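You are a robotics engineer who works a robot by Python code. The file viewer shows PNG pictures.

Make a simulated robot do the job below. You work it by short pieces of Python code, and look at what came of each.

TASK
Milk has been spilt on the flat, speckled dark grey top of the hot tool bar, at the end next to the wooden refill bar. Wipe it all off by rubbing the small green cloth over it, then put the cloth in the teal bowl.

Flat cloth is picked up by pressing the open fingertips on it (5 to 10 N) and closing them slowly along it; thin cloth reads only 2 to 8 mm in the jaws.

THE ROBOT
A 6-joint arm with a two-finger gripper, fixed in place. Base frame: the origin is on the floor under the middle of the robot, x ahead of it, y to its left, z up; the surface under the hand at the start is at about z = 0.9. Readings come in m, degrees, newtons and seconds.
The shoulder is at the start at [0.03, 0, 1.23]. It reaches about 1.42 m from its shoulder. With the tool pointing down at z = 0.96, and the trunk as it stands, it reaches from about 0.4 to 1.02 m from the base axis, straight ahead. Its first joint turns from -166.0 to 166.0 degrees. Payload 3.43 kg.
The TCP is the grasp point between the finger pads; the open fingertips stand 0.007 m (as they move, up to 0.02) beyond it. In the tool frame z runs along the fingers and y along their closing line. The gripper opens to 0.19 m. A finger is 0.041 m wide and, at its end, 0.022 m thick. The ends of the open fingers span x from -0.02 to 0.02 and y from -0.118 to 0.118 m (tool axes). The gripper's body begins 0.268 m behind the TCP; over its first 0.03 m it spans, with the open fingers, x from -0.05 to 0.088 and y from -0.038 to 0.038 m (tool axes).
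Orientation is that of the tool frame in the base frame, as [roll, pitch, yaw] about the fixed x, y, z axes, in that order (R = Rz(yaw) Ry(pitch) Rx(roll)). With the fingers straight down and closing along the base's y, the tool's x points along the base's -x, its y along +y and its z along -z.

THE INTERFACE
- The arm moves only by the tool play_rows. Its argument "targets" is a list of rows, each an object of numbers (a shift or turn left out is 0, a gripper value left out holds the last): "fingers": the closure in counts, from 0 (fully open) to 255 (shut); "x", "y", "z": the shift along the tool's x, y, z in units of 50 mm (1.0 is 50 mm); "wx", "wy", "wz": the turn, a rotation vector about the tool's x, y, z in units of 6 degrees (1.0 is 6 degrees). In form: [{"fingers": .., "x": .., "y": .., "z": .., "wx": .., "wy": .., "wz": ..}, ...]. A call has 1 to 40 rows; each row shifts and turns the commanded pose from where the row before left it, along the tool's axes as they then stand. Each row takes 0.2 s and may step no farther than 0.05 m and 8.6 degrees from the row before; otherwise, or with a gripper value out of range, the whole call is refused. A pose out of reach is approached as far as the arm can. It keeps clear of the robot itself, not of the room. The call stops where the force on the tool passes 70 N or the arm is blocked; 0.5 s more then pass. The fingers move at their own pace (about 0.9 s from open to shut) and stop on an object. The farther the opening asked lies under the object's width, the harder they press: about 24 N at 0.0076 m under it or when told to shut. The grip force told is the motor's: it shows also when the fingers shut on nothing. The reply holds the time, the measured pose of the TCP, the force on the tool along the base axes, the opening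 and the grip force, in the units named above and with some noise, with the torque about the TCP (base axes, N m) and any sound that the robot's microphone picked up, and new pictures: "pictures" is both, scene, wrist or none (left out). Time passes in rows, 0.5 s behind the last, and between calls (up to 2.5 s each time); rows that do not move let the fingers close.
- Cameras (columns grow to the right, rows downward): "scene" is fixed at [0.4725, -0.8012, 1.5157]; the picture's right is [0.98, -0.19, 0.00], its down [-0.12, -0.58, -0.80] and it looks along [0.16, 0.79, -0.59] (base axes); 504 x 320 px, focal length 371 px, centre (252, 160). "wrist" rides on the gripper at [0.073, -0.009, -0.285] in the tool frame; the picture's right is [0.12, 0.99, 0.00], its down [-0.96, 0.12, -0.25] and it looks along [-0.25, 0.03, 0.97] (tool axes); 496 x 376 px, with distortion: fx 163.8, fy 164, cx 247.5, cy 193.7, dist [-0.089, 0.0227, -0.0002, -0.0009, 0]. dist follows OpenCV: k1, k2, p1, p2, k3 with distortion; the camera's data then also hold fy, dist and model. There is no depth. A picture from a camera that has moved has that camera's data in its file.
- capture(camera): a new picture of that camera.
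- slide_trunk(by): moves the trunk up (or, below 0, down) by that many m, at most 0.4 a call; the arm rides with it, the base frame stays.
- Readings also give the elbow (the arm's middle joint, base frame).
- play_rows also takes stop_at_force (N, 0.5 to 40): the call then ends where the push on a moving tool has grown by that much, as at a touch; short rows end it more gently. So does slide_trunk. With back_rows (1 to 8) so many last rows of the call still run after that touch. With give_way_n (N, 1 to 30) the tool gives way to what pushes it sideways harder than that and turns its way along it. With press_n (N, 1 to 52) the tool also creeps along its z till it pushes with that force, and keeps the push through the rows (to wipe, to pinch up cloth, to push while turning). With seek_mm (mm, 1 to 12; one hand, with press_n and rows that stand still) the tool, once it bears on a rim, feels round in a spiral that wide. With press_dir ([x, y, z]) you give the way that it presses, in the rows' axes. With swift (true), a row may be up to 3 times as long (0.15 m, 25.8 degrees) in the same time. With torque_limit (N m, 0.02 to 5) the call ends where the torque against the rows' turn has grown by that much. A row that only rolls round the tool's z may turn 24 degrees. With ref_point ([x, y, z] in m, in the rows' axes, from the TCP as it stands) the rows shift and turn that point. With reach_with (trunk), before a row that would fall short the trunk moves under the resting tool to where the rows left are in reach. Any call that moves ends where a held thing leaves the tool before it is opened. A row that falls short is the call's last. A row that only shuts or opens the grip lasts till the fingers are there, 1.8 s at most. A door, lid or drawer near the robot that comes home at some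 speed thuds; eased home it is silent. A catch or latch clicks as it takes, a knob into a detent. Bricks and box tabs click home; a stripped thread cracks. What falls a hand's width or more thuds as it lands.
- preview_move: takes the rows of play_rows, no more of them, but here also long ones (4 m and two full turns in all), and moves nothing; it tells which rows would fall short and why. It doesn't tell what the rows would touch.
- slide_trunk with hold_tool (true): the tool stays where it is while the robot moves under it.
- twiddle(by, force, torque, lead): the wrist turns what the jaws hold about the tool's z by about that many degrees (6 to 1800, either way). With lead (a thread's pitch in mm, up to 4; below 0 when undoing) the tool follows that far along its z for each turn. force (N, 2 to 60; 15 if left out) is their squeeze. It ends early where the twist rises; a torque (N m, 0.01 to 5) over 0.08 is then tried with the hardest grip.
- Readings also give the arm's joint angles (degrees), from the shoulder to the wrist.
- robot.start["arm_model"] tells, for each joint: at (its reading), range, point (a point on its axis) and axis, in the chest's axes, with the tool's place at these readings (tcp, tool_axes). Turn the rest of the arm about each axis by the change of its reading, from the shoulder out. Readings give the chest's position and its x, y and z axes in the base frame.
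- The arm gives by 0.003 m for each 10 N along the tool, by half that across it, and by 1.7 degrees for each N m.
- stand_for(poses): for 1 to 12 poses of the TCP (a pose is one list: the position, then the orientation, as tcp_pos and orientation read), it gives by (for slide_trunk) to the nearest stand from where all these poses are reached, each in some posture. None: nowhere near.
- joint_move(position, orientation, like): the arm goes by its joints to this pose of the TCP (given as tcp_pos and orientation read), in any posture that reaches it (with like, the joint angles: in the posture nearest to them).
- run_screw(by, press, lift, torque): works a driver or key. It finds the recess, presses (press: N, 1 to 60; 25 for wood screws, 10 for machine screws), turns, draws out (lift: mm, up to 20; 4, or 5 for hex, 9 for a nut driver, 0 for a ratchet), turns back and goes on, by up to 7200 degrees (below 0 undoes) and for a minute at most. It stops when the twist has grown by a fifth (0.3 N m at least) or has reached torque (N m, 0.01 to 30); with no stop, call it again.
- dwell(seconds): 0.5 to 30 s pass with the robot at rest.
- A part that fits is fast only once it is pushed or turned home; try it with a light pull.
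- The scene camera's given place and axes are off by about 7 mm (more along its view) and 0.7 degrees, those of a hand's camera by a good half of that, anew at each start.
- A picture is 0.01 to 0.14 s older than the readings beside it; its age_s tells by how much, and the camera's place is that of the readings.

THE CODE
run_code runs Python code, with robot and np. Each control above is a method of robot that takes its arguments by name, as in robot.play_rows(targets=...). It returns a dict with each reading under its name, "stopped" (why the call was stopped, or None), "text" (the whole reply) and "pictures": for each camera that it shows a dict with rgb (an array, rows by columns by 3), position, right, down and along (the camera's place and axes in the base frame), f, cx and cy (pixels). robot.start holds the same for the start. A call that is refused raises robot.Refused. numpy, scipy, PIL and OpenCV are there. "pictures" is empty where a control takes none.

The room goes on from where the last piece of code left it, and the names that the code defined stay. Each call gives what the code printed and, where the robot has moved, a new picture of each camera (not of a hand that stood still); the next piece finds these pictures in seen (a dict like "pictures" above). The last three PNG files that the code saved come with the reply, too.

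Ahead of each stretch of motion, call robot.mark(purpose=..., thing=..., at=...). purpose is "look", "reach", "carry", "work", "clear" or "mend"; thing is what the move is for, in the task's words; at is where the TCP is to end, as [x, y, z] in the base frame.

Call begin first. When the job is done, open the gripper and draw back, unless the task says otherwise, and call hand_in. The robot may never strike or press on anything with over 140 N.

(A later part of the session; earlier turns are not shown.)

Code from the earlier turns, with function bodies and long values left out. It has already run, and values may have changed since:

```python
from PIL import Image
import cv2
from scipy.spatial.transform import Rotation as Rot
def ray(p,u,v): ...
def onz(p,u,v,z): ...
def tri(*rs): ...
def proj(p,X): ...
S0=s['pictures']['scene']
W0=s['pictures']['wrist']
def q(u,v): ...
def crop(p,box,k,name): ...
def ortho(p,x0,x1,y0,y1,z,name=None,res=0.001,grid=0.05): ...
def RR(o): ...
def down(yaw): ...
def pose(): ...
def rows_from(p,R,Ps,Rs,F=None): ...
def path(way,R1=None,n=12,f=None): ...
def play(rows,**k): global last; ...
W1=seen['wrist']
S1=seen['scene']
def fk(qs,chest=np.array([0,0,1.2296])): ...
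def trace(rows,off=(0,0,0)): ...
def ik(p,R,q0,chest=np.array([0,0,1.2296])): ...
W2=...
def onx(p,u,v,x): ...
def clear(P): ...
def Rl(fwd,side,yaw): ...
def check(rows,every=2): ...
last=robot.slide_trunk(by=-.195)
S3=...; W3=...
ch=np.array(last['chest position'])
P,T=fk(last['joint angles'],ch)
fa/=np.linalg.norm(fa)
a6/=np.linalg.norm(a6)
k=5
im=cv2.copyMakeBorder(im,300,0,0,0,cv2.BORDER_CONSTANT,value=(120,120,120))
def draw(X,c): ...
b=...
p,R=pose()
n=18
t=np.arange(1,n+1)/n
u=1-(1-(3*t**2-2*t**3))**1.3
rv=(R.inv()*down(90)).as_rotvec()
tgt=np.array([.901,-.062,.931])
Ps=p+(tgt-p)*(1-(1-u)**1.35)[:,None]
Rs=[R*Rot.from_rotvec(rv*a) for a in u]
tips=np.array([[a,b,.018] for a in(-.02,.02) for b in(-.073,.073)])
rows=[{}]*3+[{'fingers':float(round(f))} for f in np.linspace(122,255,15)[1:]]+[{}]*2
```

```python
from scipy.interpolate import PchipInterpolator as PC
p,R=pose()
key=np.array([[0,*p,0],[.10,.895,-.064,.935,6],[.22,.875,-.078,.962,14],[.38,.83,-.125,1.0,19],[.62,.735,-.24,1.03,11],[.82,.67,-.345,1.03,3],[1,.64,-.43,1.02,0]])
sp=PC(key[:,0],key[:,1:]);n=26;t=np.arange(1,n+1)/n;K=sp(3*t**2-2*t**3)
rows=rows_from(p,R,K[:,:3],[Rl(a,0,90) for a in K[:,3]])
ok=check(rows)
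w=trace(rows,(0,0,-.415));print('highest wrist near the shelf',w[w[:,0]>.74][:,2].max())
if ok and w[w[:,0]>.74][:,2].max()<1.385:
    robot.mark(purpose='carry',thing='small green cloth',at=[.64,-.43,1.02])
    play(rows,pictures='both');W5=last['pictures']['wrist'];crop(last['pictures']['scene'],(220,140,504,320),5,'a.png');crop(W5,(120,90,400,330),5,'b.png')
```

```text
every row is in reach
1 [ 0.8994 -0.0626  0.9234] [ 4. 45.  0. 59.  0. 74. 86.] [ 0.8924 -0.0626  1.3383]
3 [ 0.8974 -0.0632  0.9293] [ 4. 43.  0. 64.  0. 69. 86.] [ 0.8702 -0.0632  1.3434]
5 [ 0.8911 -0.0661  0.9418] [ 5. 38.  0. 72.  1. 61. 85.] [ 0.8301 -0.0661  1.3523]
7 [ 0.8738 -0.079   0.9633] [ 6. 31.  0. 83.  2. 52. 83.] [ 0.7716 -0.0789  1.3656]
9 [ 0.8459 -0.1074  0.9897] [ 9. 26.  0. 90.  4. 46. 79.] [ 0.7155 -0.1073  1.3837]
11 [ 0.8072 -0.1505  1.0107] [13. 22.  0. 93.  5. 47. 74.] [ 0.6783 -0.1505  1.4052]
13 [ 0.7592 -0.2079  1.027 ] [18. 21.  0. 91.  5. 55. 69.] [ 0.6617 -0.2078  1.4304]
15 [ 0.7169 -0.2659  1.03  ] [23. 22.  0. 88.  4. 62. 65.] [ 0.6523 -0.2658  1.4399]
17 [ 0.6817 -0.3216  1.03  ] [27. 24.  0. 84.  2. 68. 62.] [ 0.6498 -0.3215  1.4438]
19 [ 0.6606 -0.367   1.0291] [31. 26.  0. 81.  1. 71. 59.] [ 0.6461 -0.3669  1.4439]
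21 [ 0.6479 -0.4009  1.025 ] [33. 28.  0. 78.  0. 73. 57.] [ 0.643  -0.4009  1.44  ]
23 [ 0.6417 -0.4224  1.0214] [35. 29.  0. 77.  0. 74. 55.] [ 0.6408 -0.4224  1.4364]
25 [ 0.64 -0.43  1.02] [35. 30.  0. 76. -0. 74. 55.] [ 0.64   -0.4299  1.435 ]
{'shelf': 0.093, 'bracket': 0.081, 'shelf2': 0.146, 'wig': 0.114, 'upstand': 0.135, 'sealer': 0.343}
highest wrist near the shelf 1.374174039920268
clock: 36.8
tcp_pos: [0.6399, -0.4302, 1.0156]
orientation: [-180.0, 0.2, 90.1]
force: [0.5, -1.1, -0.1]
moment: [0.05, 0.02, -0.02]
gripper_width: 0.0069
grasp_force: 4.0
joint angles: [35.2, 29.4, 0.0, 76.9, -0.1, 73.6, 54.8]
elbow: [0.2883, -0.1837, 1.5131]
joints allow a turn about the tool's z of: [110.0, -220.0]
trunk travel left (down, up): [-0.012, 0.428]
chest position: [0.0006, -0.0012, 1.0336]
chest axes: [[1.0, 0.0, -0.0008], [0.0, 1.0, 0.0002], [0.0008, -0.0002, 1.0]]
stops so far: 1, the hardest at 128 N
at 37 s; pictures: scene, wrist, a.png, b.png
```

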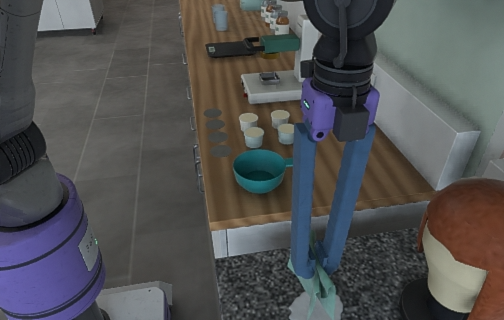

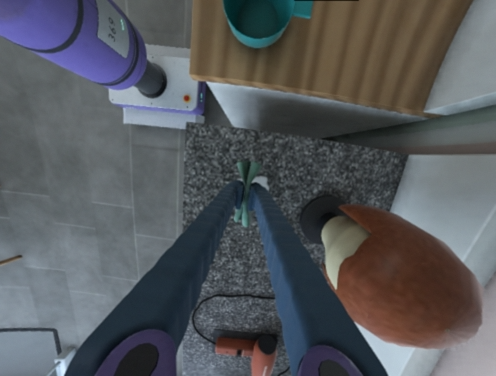

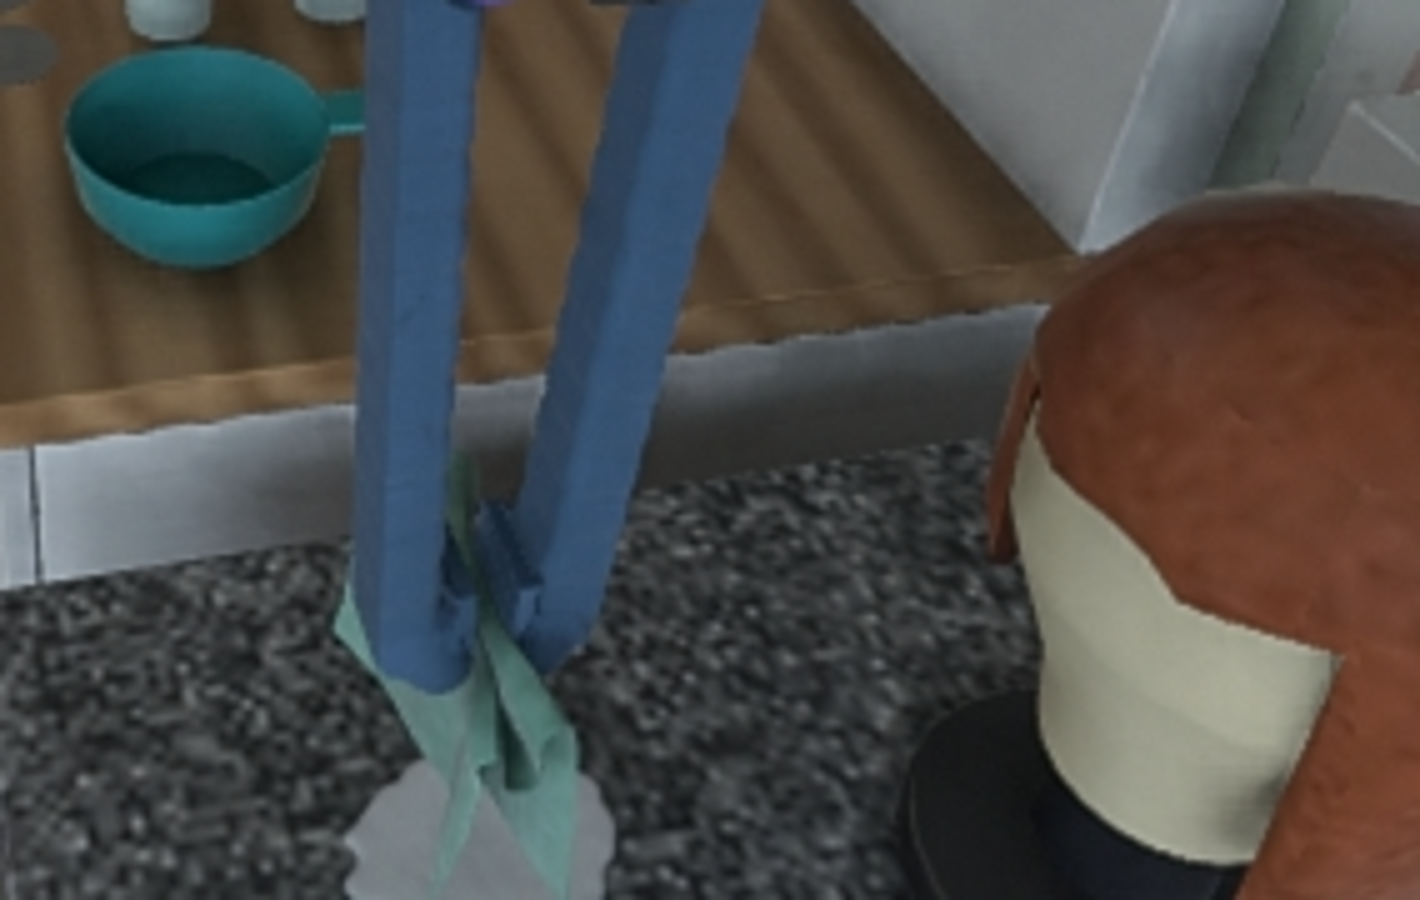

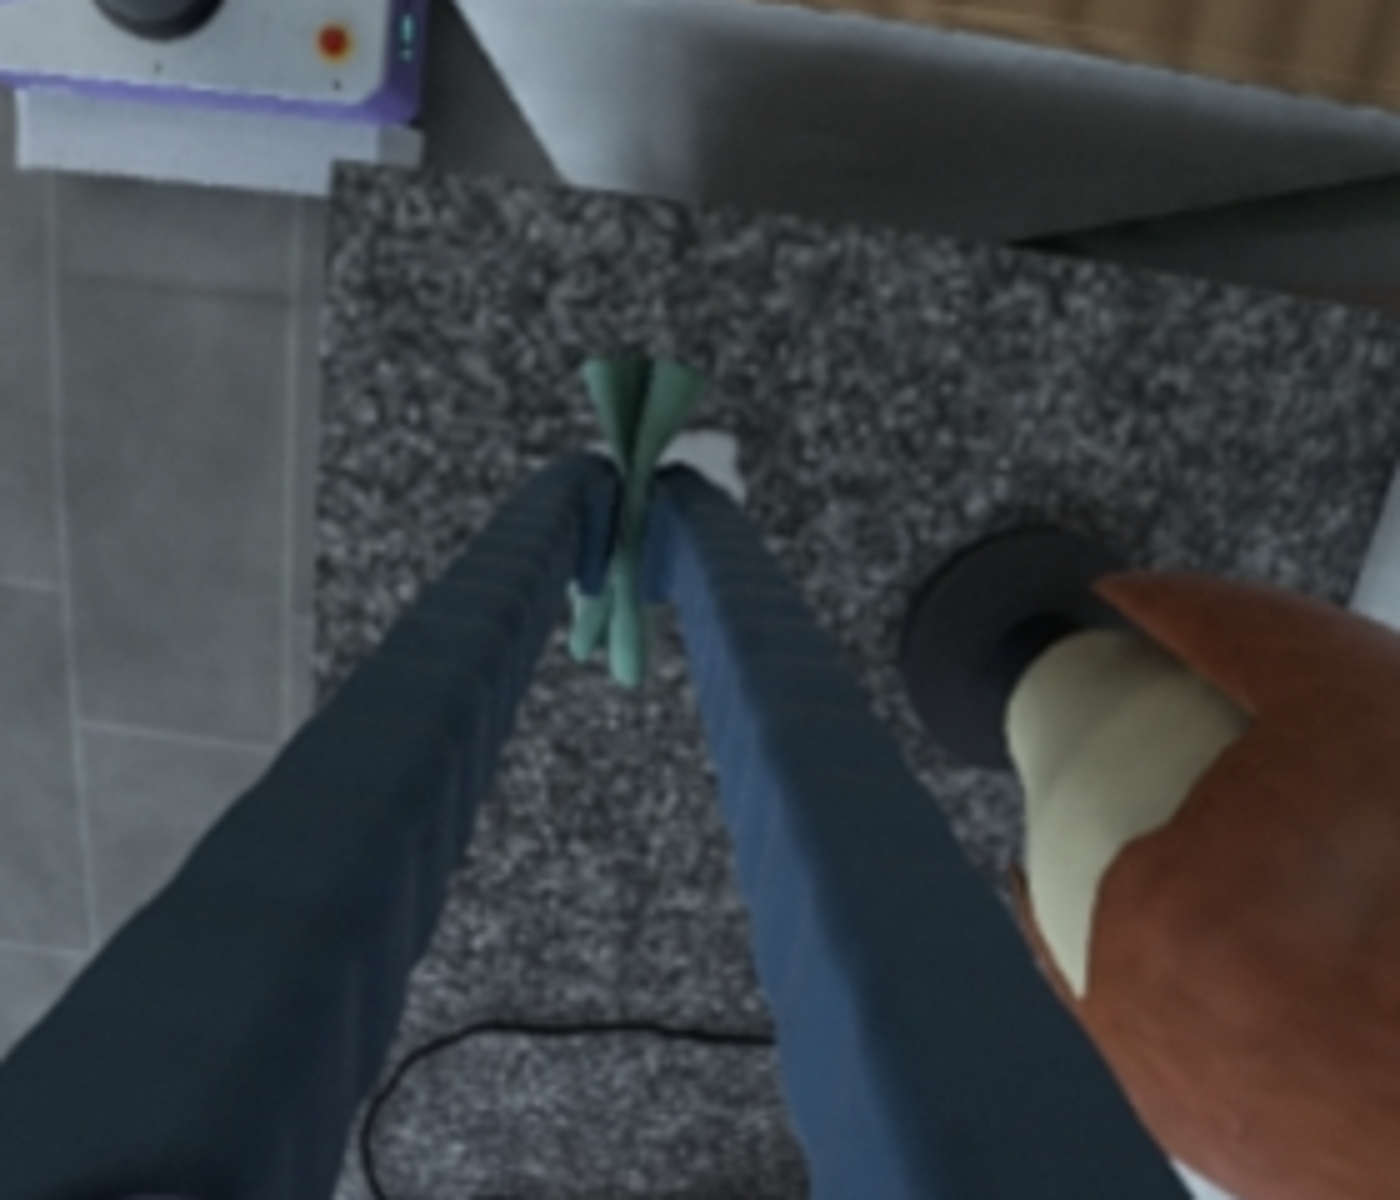

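```python
def c5(u,v):return (120+(u+.5)/5-.5,90+(v+.5)/5-.5)
def s5(u,v):return (220+(u+.5)/5-.5,140+(v+.5)/5-.5)
print('corner',tri(ray(W5,*c5(333,161)),ray(S0,*q(647,776))),tri(ray(W5,*c5(333,161)),ray(W0,915/7-.5,210/7-.5)))
print('milk corner',tri(ray(W5,*c5(732,434)),ray(W0,*q(307,418))))
print('hair tip',tri(ray(W5,*c5(1092,584)),ray(S0,*s5(995,560))))
for a in[(1008,720),(1010,870),(1040,960),(1085,1020),(1120,1110),(1200,1190)]:print([onz(W5,*c5(*a),z)[:2] for z in(1.0,1.05,1.1,1.15)])
o=ortho(W0,.55,.75,-.55,-.35,.9);m=cv2.GaussianBlur(o.astype(float).mean(2),(0,0),2)>115
nl,lab,st,cen=cv2.connectedComponentsWithStats(m.astype(np.uint8));i=1+np.argmax(st[1:,4]);xs,ys=np.nonzero(lab==i);print(.55+xs.min()/1e3,.55+xs.max()/1e3,-.55+ys.min()/1e3,-.55+ys.max()/1e3)
ortho(W1,.45,.95,-.7,-.25,.9,'a.png',res=.0005)
```

```text
corner (array([ 0.4903, -0.3086,  0.9121]), [0.004800129657694956, 0.0048001296576949]) (array([ 0.4169, -0.2881,  0.9061]), [0.06401029426845195, 0.06401029426845206])
milk corner (array([ 0.6851, -0.4093,  0.9017]), [0.0024977878989995237, 0.0024977878989996235])
hair tip (array([ 0.833 , -0.4393,  0.9975]), [0.008880673334776445, 0.00888067333477613])
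[array([ 0.8011, -0.4984]), array([ 0.7726, -0.4747]), array([ 0.7441, -0.451 ]), array([ 0.7156, -0.4272])]
[array([ 0.8209, -0.5702]), array([ 0.7891, -0.5345]), array([ 0.7573, -0.4987]), array([ 0.7255, -0.463 ])]
[array([ 0.8485, -0.6176]), array([ 0.8121, -0.5739]), array([ 0.7757, -0.5303]), array([ 0.7393, -0.4866])]
[array([ 0.8811, -0.6511]), array([ 0.8393, -0.6019]), array([ 0.7974, -0.5526]), array([ 0.7555, -0.5033])]
[array([ 0.9173, -0.7072]), array([ 0.8694, -0.6485]), array([ 0.8215, -0.5899]), array([ 0.7736, -0.5312])]
[array([ 0.9797, -0.7601]), array([ 0.9213, -0.6926]), array([ 0.863 , -0.6251]), array([ 0.8046, -0.5576])]
0.6000000000000001 0.6940000000000001 -0.503 -0.41300000000000003
at 37 s; pictures: a.png
```

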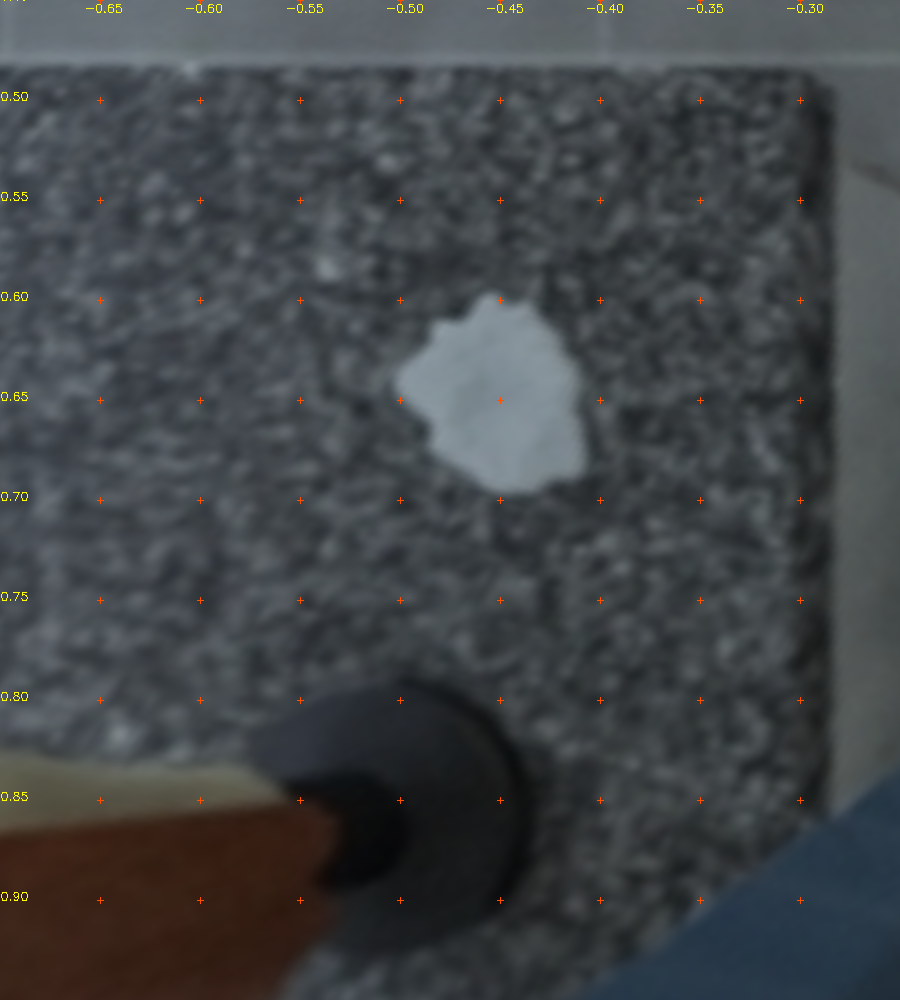

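```python
robot.mark(purpose='carry',thing='small green cloth onto the milk',at=[.605,-.42,.922])
rows=path([[.614,-.423,.995],[.605,-.42,.97],[.605,-.42,.942]],down(90),9)
play(rows)
if last['stopped'] is None:
    play([{'z':.06}]*11,stop_at_force=5,pictures='both')
    crop(last['pictures']['scene'],(220,140,504,320),5,'a.png');crop(last['pictures']['wrist'],(120,90,400,330),5,'b.png')
```

```text
clock: 39.0
tcp_pos: [0.6047, -0.4171, 0.9419]
orientation: [-179.9, -0.2, 89.7]
force: [-0.7, 0.4, -0.5]
moment: [-0.01, -0.06, -0.03]
gripper_width: 0.0069
grasp_force: 4.1
joint angles: [36.2, 28.0, 0.0, 89.3, 0.2, 62.8, 54.1]
elbow: [0.2786, -0.181, 1.5182]
joints allow a turn about the tool's z of: [110.0, -220.0]
trunk travel left (down, up): [-0.012, 0.428]
chest position: [0.0005, -0.0012, 1.0336]
chest axes: [[1.0, 0.0, -0.0007], [0.0, 1.0, 0.0002], [0.0007, -0.0002, 1.0]]
stops so far: 1, the hardest at 128 N
clock: 41.0
tcp_pos: [0.6041, -0.418, 0.9278]
orientation: [-180.0, -0.2, 89.7]
force: [-0.7, 0.1, 2.8]
moment: [-0.01, -0.01, -0.04]
gripper_width: 0.0069
grasp_force: 4.4
joint angles: [36.2, 28.7, 0.0, 90.3, 0.2, 61.1, 54.1]
elbow: [0.2851, -0.187, 1.5143]
joints allow a turn about the tool's z of: [110.0, -220.0]
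trunk travel left (down, up): [-0.012, 0.428]
chest position: [0.0007, -0.0003, 1.0335]
chest axes: [[1.0, 0.0, -0.0006], [0.0, 1.0, -0.0001], [0.0006, 0.0001, 1.0]]
stops so far: 1, the hardest at 128 N
stopped in row 8: the force on the tool changed by as much as was asked; the commanded pose now lies on the row's line, as far along as the tool got
at 41 s; pictures: scene, wrist, a.png, b.png
```

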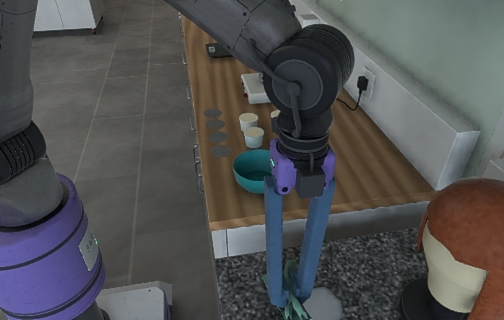

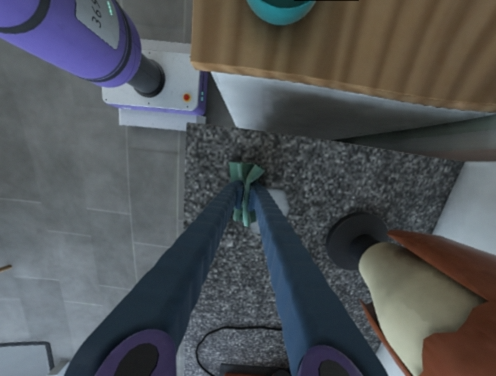

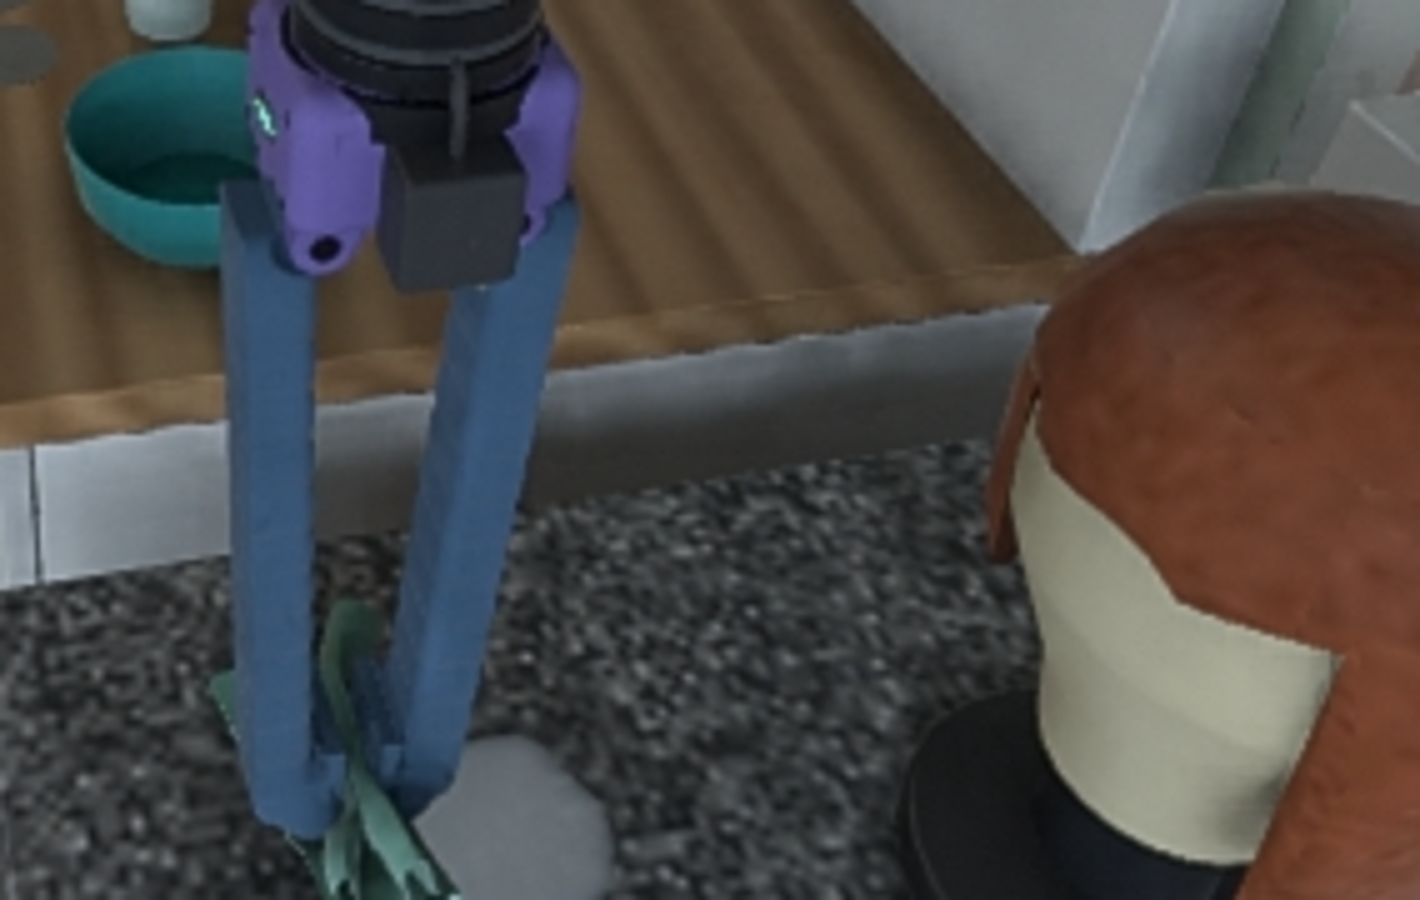

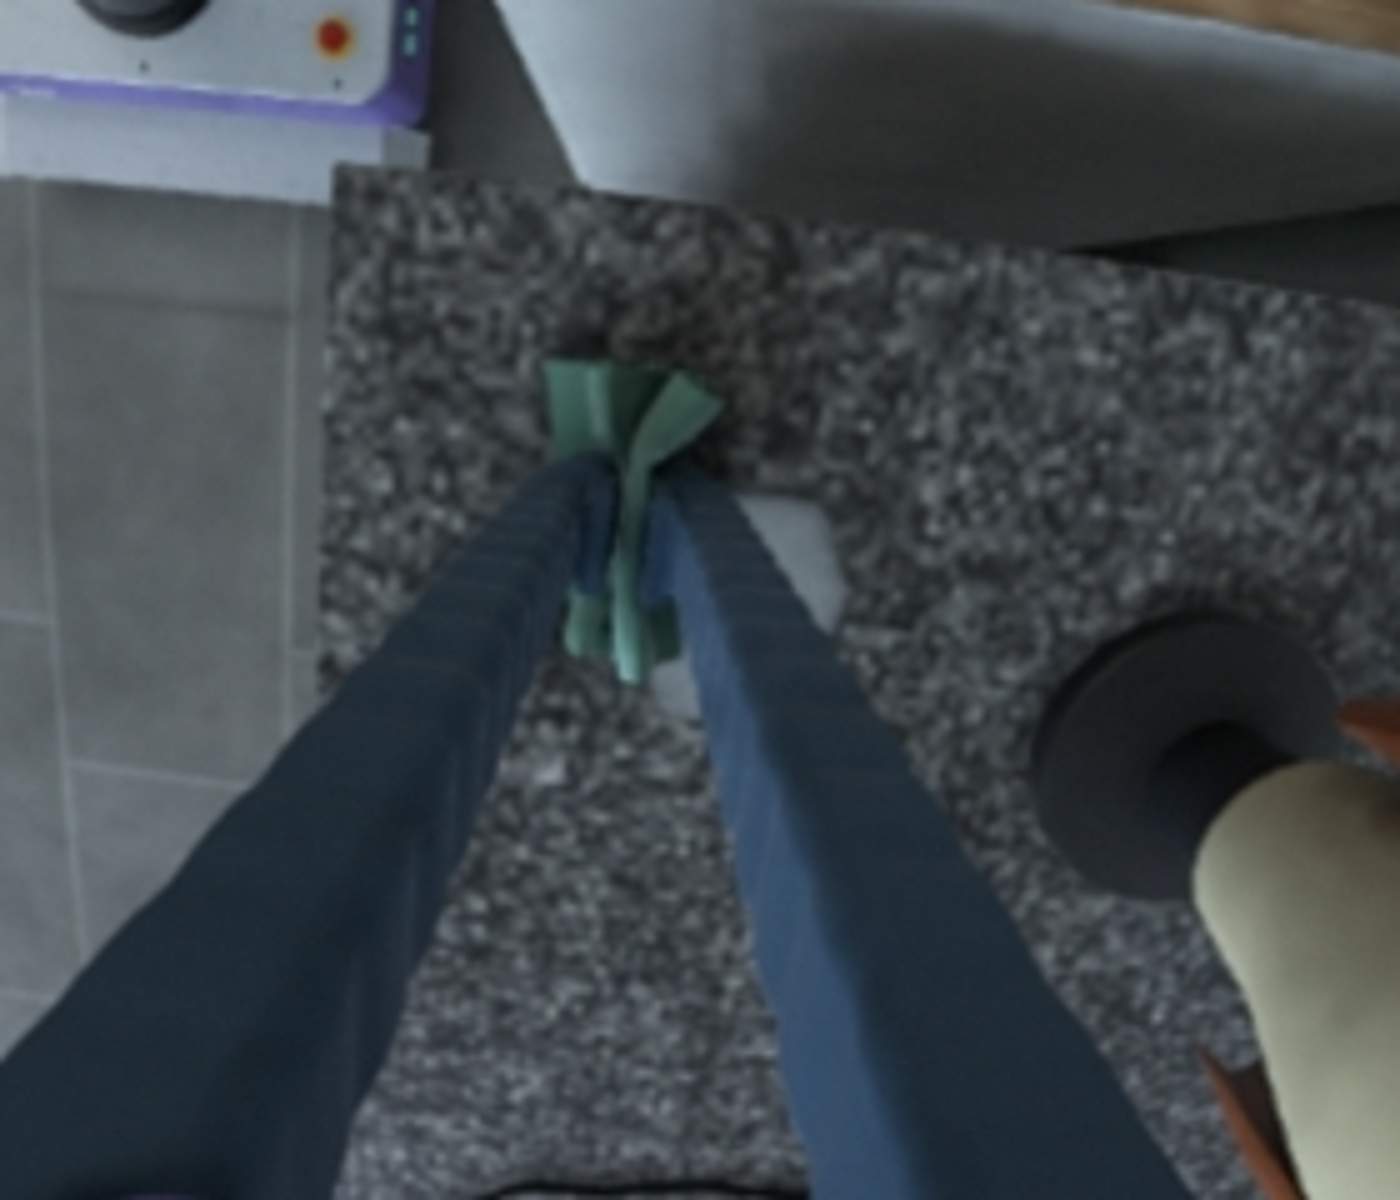

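```python
def wipe_rows(way,step=.014,R1=None):
    p,R=pose();P=np.array([p[:2]]+way,float)
    L=np.r_[0,np.cumsum(np.linalg.norm(np.diff(P,axis=0),axis=1))]
    n=int(np.ceil(L[-1]/step))+1;w=np.ones(n);w[0]=w[-1]=.5;u=np.cumsum(w)/w.sum()*L[-1]
    Ps=np.stack([np.interp(u,L,P[:,0]),np.interp(u,L,P[:,1]),np.full(n,p[2])],1)
    return rows_from(p,down(90),Ps,[down(90)]*n)
way=[[.69,-.418],[.70,-.43],[.692,-.443],[.595,-.443],[.585,-.455],[.595,-.468],[.686,-.468],[.694,-.48],[.684,-.493],[.575,-.493]]
rows=[{}]*2+wipe_rows(way);print(len(rows))
if check(rows,0):
    robot.mark(purpose='work',thing='wipe the milk off with the small green cloth',at=[.575,-.493,.926])
    play(rows,press_n=8,pictures='both')
    crop(last['pictures']['scene'],(220,140,504,320),5,'a.png');crop(last['pictures']['wrist'],(160,90,360,270),7,'b.png')
    ortho(last['pictures']['wrist'],.45,.95,-.7,-.25,.9,'c.png',res=.0005)
```

```text
38
every row is in reach
{'shelf': 0.267, 'bracket': 0.405, 'shelf2': 0.133, 'wig': 0.07, 'upstand': 0.335, 'sealer': 0.651}
clock: 49.2
tcp_pos: [0.5764, -0.4931, 0.9243]
orientation: [179.4, 0.0, 89.6]
force: [2.1, 0.0, 6.5]
moment: [-0.03, -0.13, -0.01]
gripper_width: 0.0073
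grasp_force: 4.7
joint angles: [42.3, 31.0, 0.0, 86.7, 0.5, 62.0, 47.7]
elbow: [0.2748, -0.2213, 1.5027]
joints allow a turn about the tool's z of: [120.0, -220.0]
trunk travel left (down, up): [-0.012, 0.428]
chest position: [0.0007, -0.0003, 1.0336]
chest axes: [[1.0, 0.0, -0.0005], [0.0, 1.0, -0.0001], [0.0005, 0.0001, 1.0]]
stops so far: 1, the hardest at 128 N
at 49 s; pictures: scene, wrist, a.png, b.png, c.png
```

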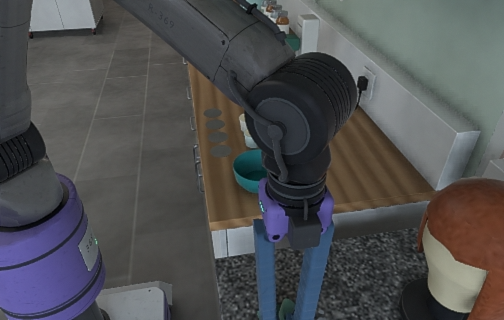

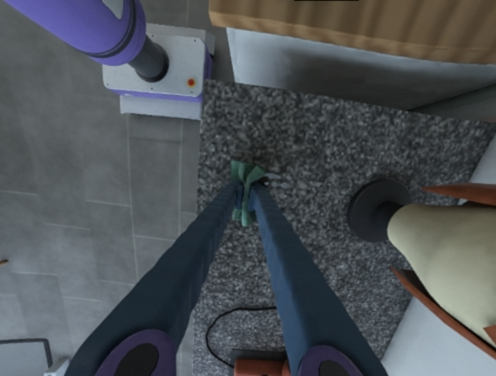

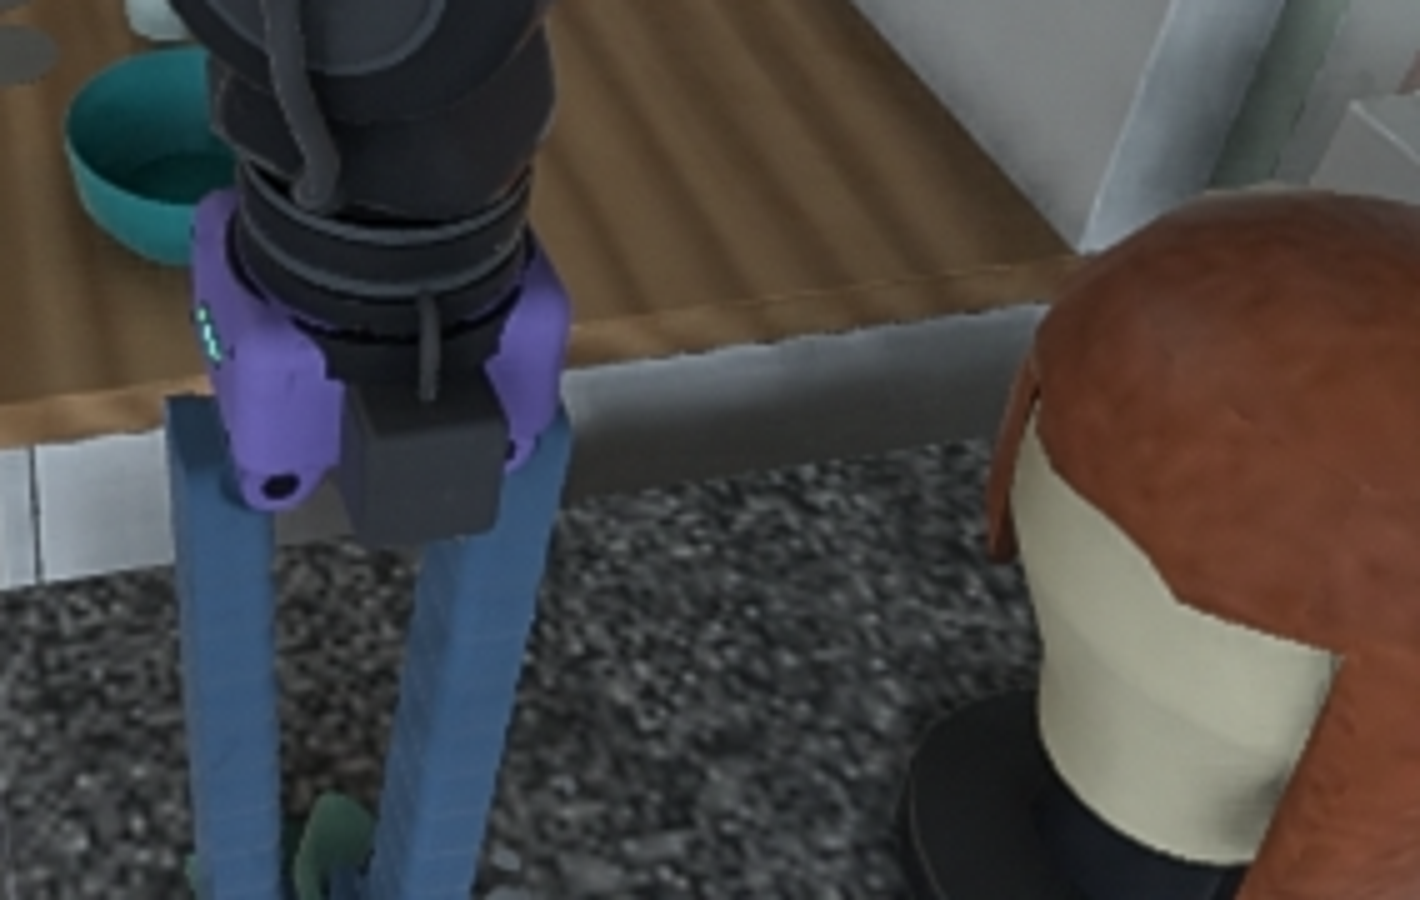

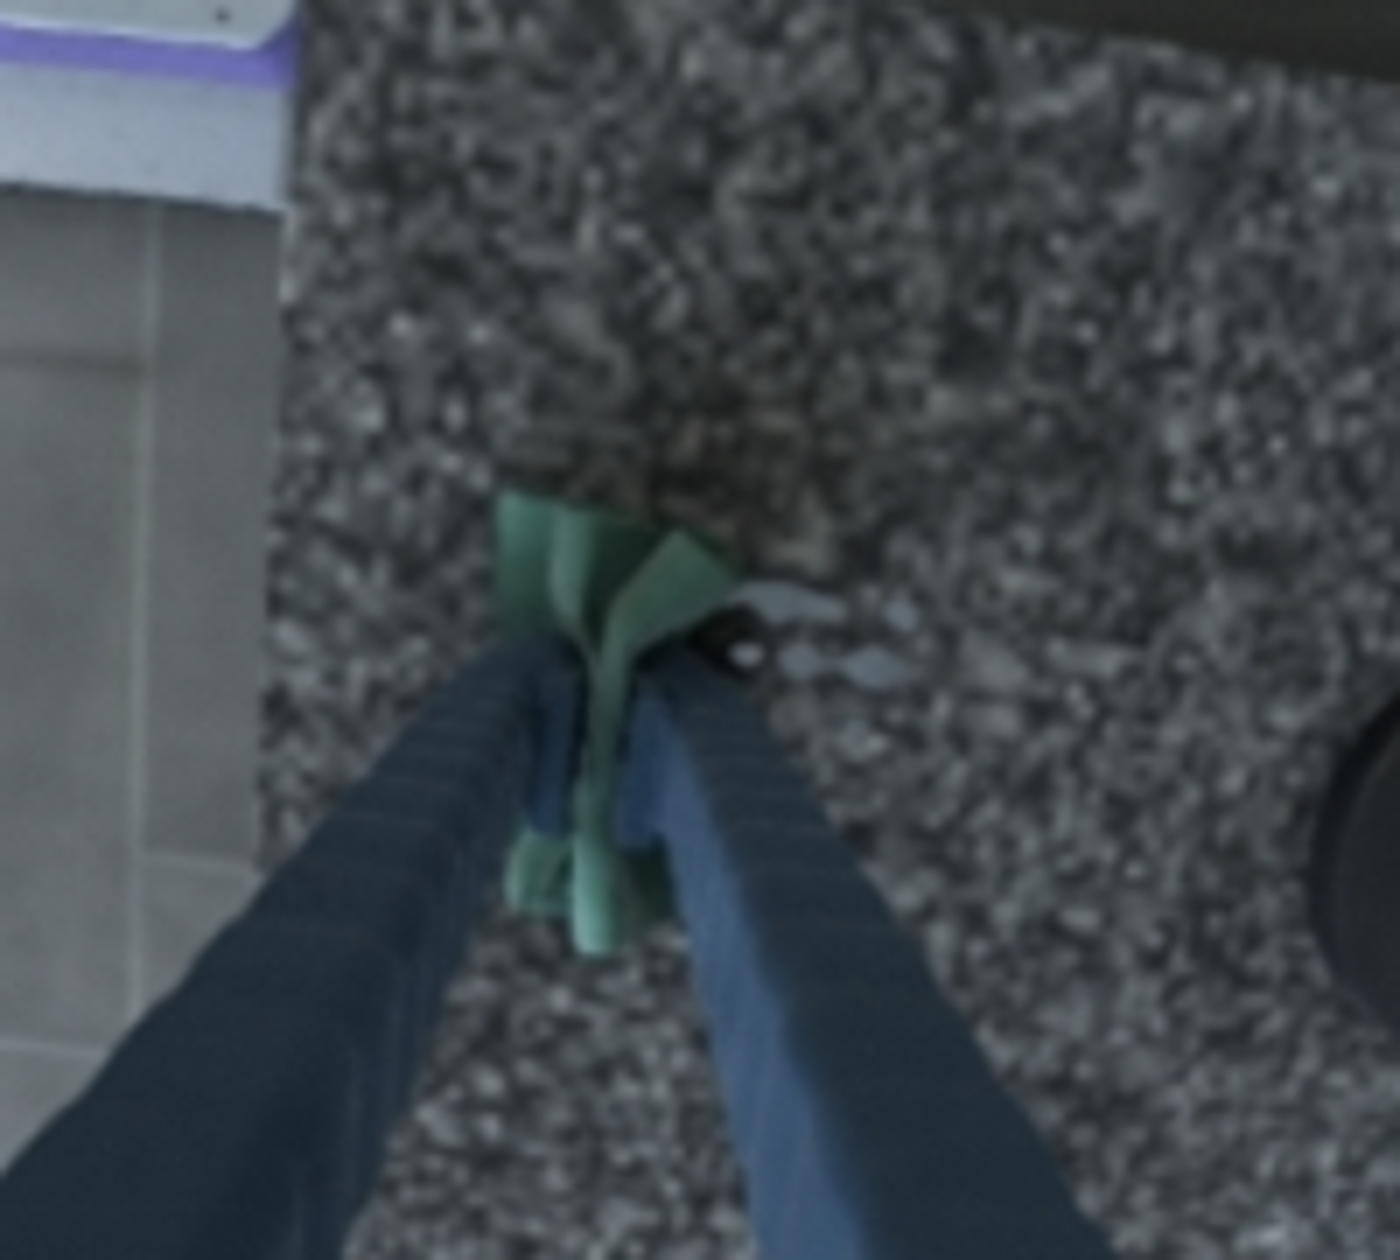

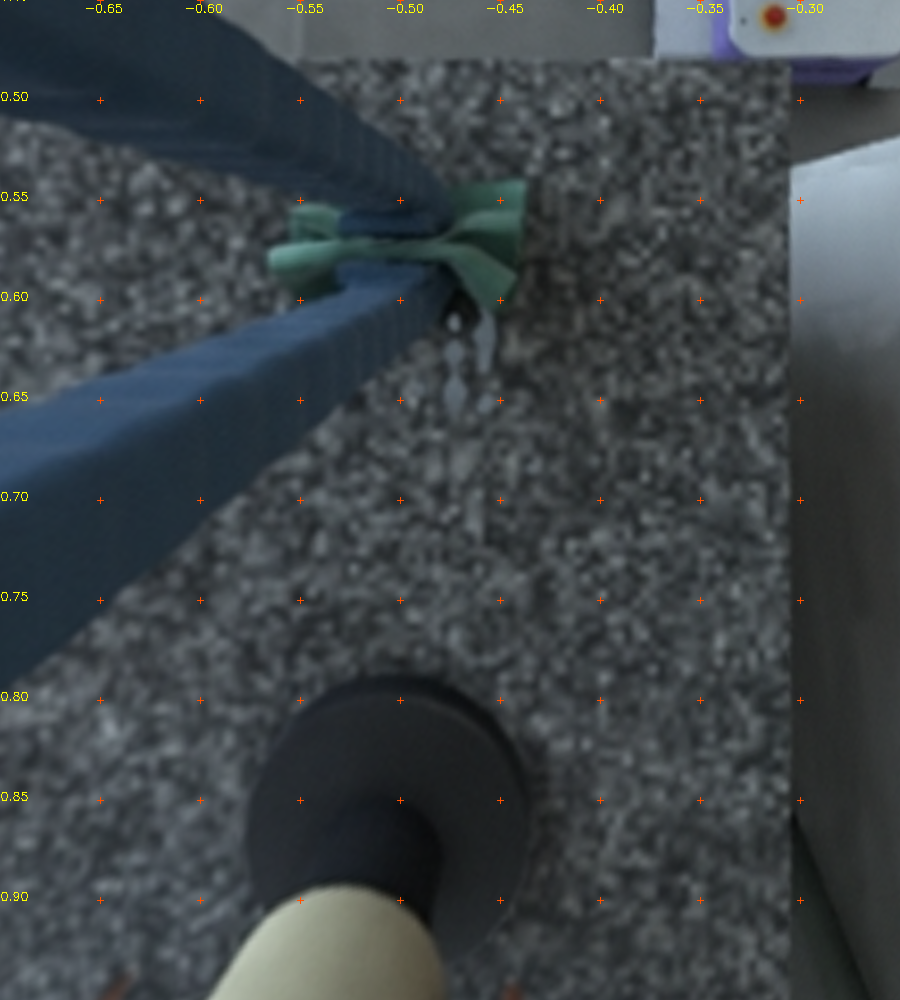

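```python
def avg(cam,n=8):
    ps=[robot.capture(camera=cam)['pictures'][cam] for _ in range(n)]
    p=dict(ps[-1]);p['rgb']=np.clip(np.mean([a['rgb'].astype(float) for a in ps],0)*1.6,0,255).astype(np.uint8)
    for k in('position','right','down','along'):p[k]=np.mean([a[k] for a in ps],0)
    return p
A1=avg('wrist');B1=avg('scene')
a=ortho(A1,.56,.74,-.54,-.37,.9,'a.png',res=.0002);b=ortho(B1,.575,.755,-.54,-.37,.9,'b.png',res=.0002)
```

```text
at 49 s; pictures: a.png, b.png
```

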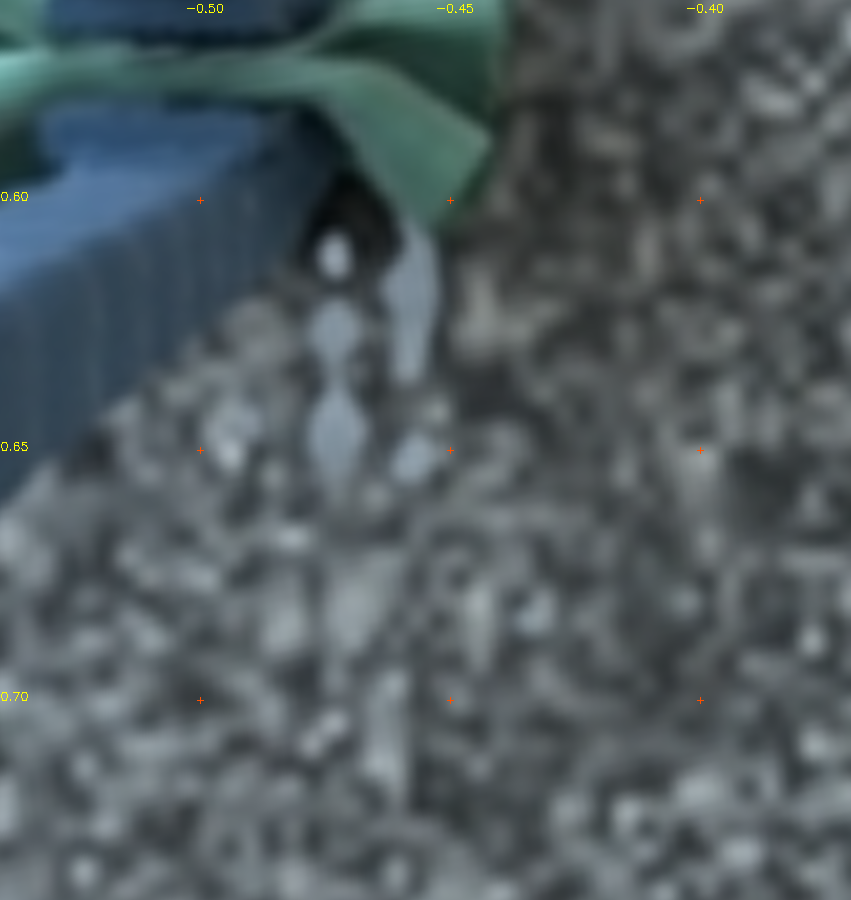

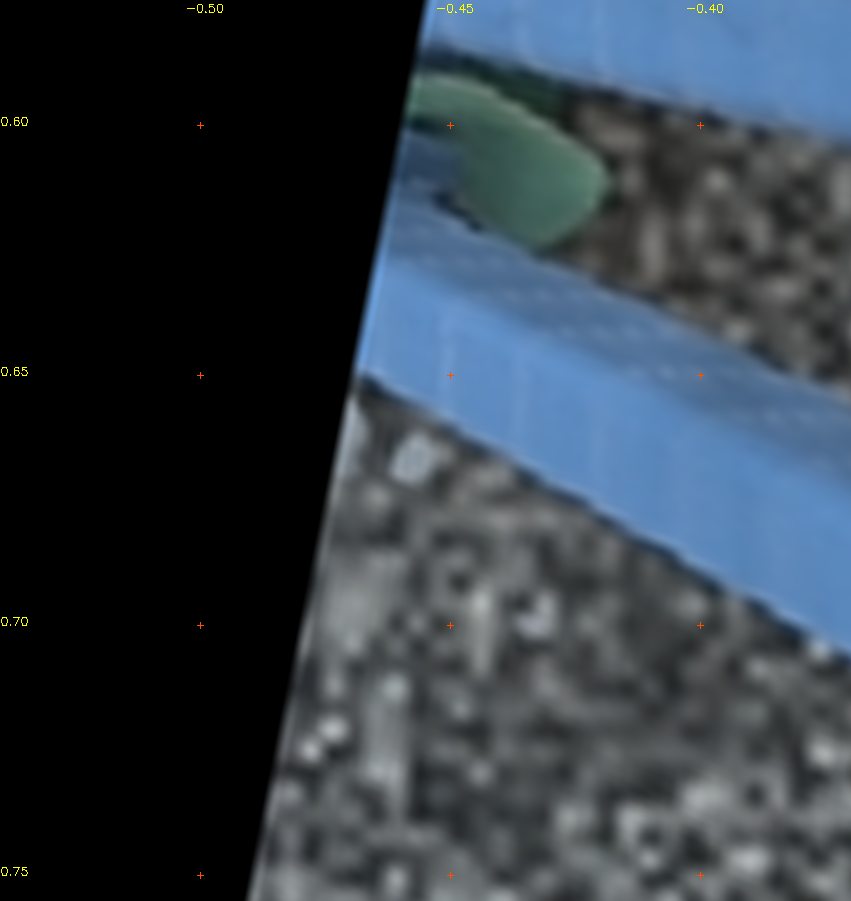

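```python
S0b=dict(S0);S0b['rgb']=np.clip((S0['rgb'].astype(float)+S1['rgb']+S3['rgb'])/3*1.6,0,255).astype(np.uint8)
d=(B1['rgb'].astype(float)-S0b['rgb'])[250:320,250:390]
Image.fromarray(np.clip(128+2.5*d,0,255).astype(np.uint8)).resize((1260,630),Image.BICUBIC).save('a.png')
def wigmask(p):
    r=p['rgb'].astype(float);m=((r[...,0]>r[...,2]*1.12)&(r[...,0]>45)).astype(np.uint8)
    return cv2.morphologyEx(m,cv2.MORPH_CLOSE,np.ones((7,7)))
G=np.stack(np.meshgrid(np.arange(.70,.9,.004),np.arange(-.62,-.38,.005),np.arange(.96,1.28,.01),indexing='ij'),-1).reshape(-1,3)
keep=np.ones(len(G),bool)
for p_ in(W1,W2,W5,A1):
    m=wigmask(p_);uv=np.round(proj(p_,G)).astype(int);ins=(uv[:,0]>=0)&(uv[:,0]<496)&(uv[:,1]>=0)&(uv[:,1]<376)&((G-p_['position'])@p_['along']>0)
    k_=np.ones(len(G),bool);k_[ins]=m[uv[ins,1],uv[ins,0]]>0;keep&=k_
H=G[keep]
for z in np.arange(.98,1.26,.02):
    h=H[abs(H[:,2]-z)<.004]
    if len(h):print(round(z,2),h[np.argmin(h[:,0])],h[:,1].max())
```

```text
code20:11: RuntimeWarning: invalid value encountered in cast
  m=wigmask(p_);uv=np.round(proj(p_,G)).astype(int);ins=(uv[:,0]>=0)&(uv[:,0]<496)&(uv[:,1]>=0)&(uv[:,1]<376)&((G-p_['position'])@p_['along']>0)
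0.98 [ 0.824 -0.5    0.98 ] -0.46499999999999986
1.0 [ 0.816 -0.48   1.   ] -0.4299999999999998
1.02 [ 0.812 -0.5    1.02 ] -0.4249999999999998
1.04 [ 0.804 -0.495  1.04 ] -0.4199999999999998
1.06 [ 0.796 -0.495  1.06 ] -0.4149999999999998
1.08 [ 0.788 -0.49   1.08 ] -0.4099999999999998
1.1 [ 0.784 -0.475  1.1  ] -0.4049999999999998
1.12 [ 0.776 -0.52   1.12 ] -0.3999999999999998
1.14 [ 0.772 -0.485  1.14 ] -0.3999999999999998
1.16 [ 0.724 -0.465  1.16 ] -0.3949999999999998
1.18 [ 0.7  -0.62  1.18] -0.3849999999999998
1.2 [ 0.7  -0.62  1.2 ] -0.3849999999999998
1.22 [ 0.7  -0.62  1.22] -0.3849999999999998
1.24 [ 0.7  -0.62  1.24] -0.3849999999999998
1.26 [ 0.7  -0.62  1.26] -0.3849999999999998
at 49 s; pictures: a.png
```

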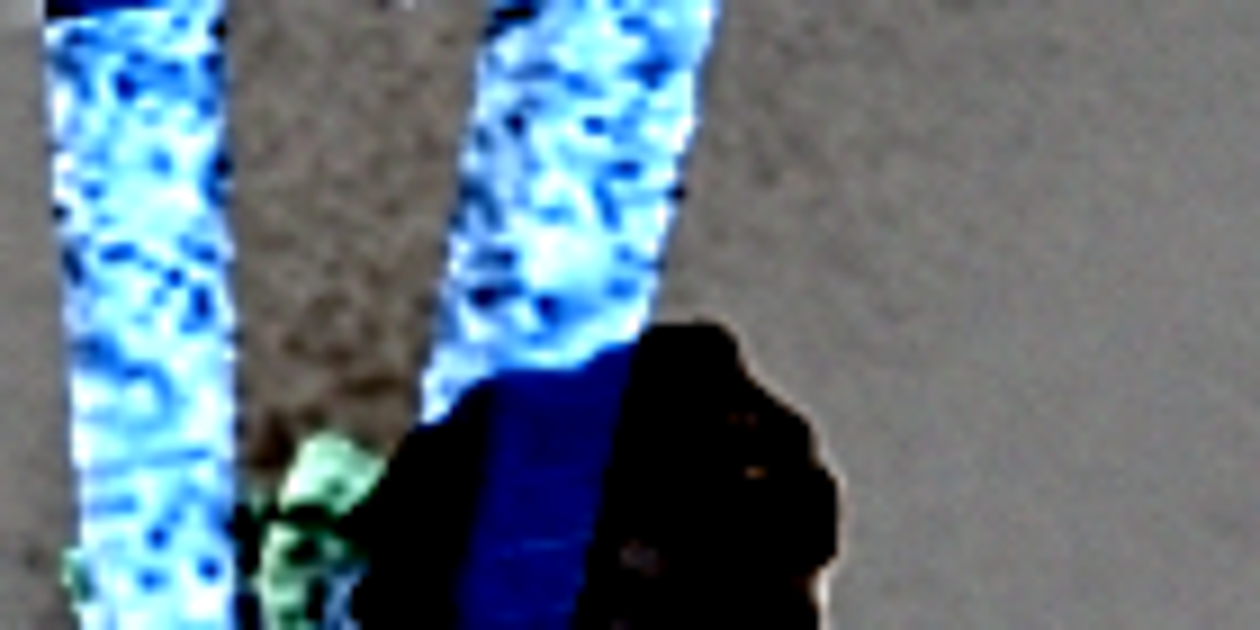

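```python
way=[[.61,-.445],[.635,-.431],[.688,-.431],[.698,-.443],[.688,-.456],[.595,-.456],[.585,-.468],[.595,-.48],[.672,-.48],[.682,-.492],[.672,-.504],[.56,-.504]]
rows=wipe_rows(way,.0138);print(len(rows))
if len(rows)<=40 and check(rows,0):
    robot.mark(purpose='work',thing='wipe the last of the milk off with the small green cloth',at=[.56,-.504,.924])
    play(rows,press_n=10)
    A2=avg('wrist');B2=avg('scene')
    ortho(A2,.56,.74,-.54,-.37,.9,'a.png',res=.0002);ortho(B2,.575,.755,-.54,-.37,.9,'b.png',res=.0002);crop(A2,(160,90,360,270),7,'c.png')
```

```text
39
every row is in reach
{'shelf': 0.279, 'bracket': 0.417, 'shelf2': 0.139, 'wig': 0.072, 'upstand': 0.337, 'sealer': 0.656}
clock: 57.5
tcp_pos: [0.5606, -0.5043, 0.9221]
orientation: [179.4, 0.1, 89.7]
force: [3.7, 0.3, 9.8]
moment: [-0.04, -0.18, 0.03]
gripper_width: 0.0073
grasp_force: 4.9
joint angles: [43.9, 30.5, 0.0, 87.6, 0.4, 61.5, 46.2]
elbow: [0.2672, -0.2252, 1.5026]
joints allow a turn about the tool's z of: [120.0, -210.0]
trunk travel left (down, up): [-0.012, 0.428]
chest position: [0.0007, -0.0002, 1.0336]
chest axes: [[1.0, 0.0, -0.0005], [0.0, 1.0, -0.0003], [0.0005, 0.0003, 1.0]]
stops so far: 1, the hardest at 128 N
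at 58 s; pictures: scene, wrist, a.png, b.png, c.png
```

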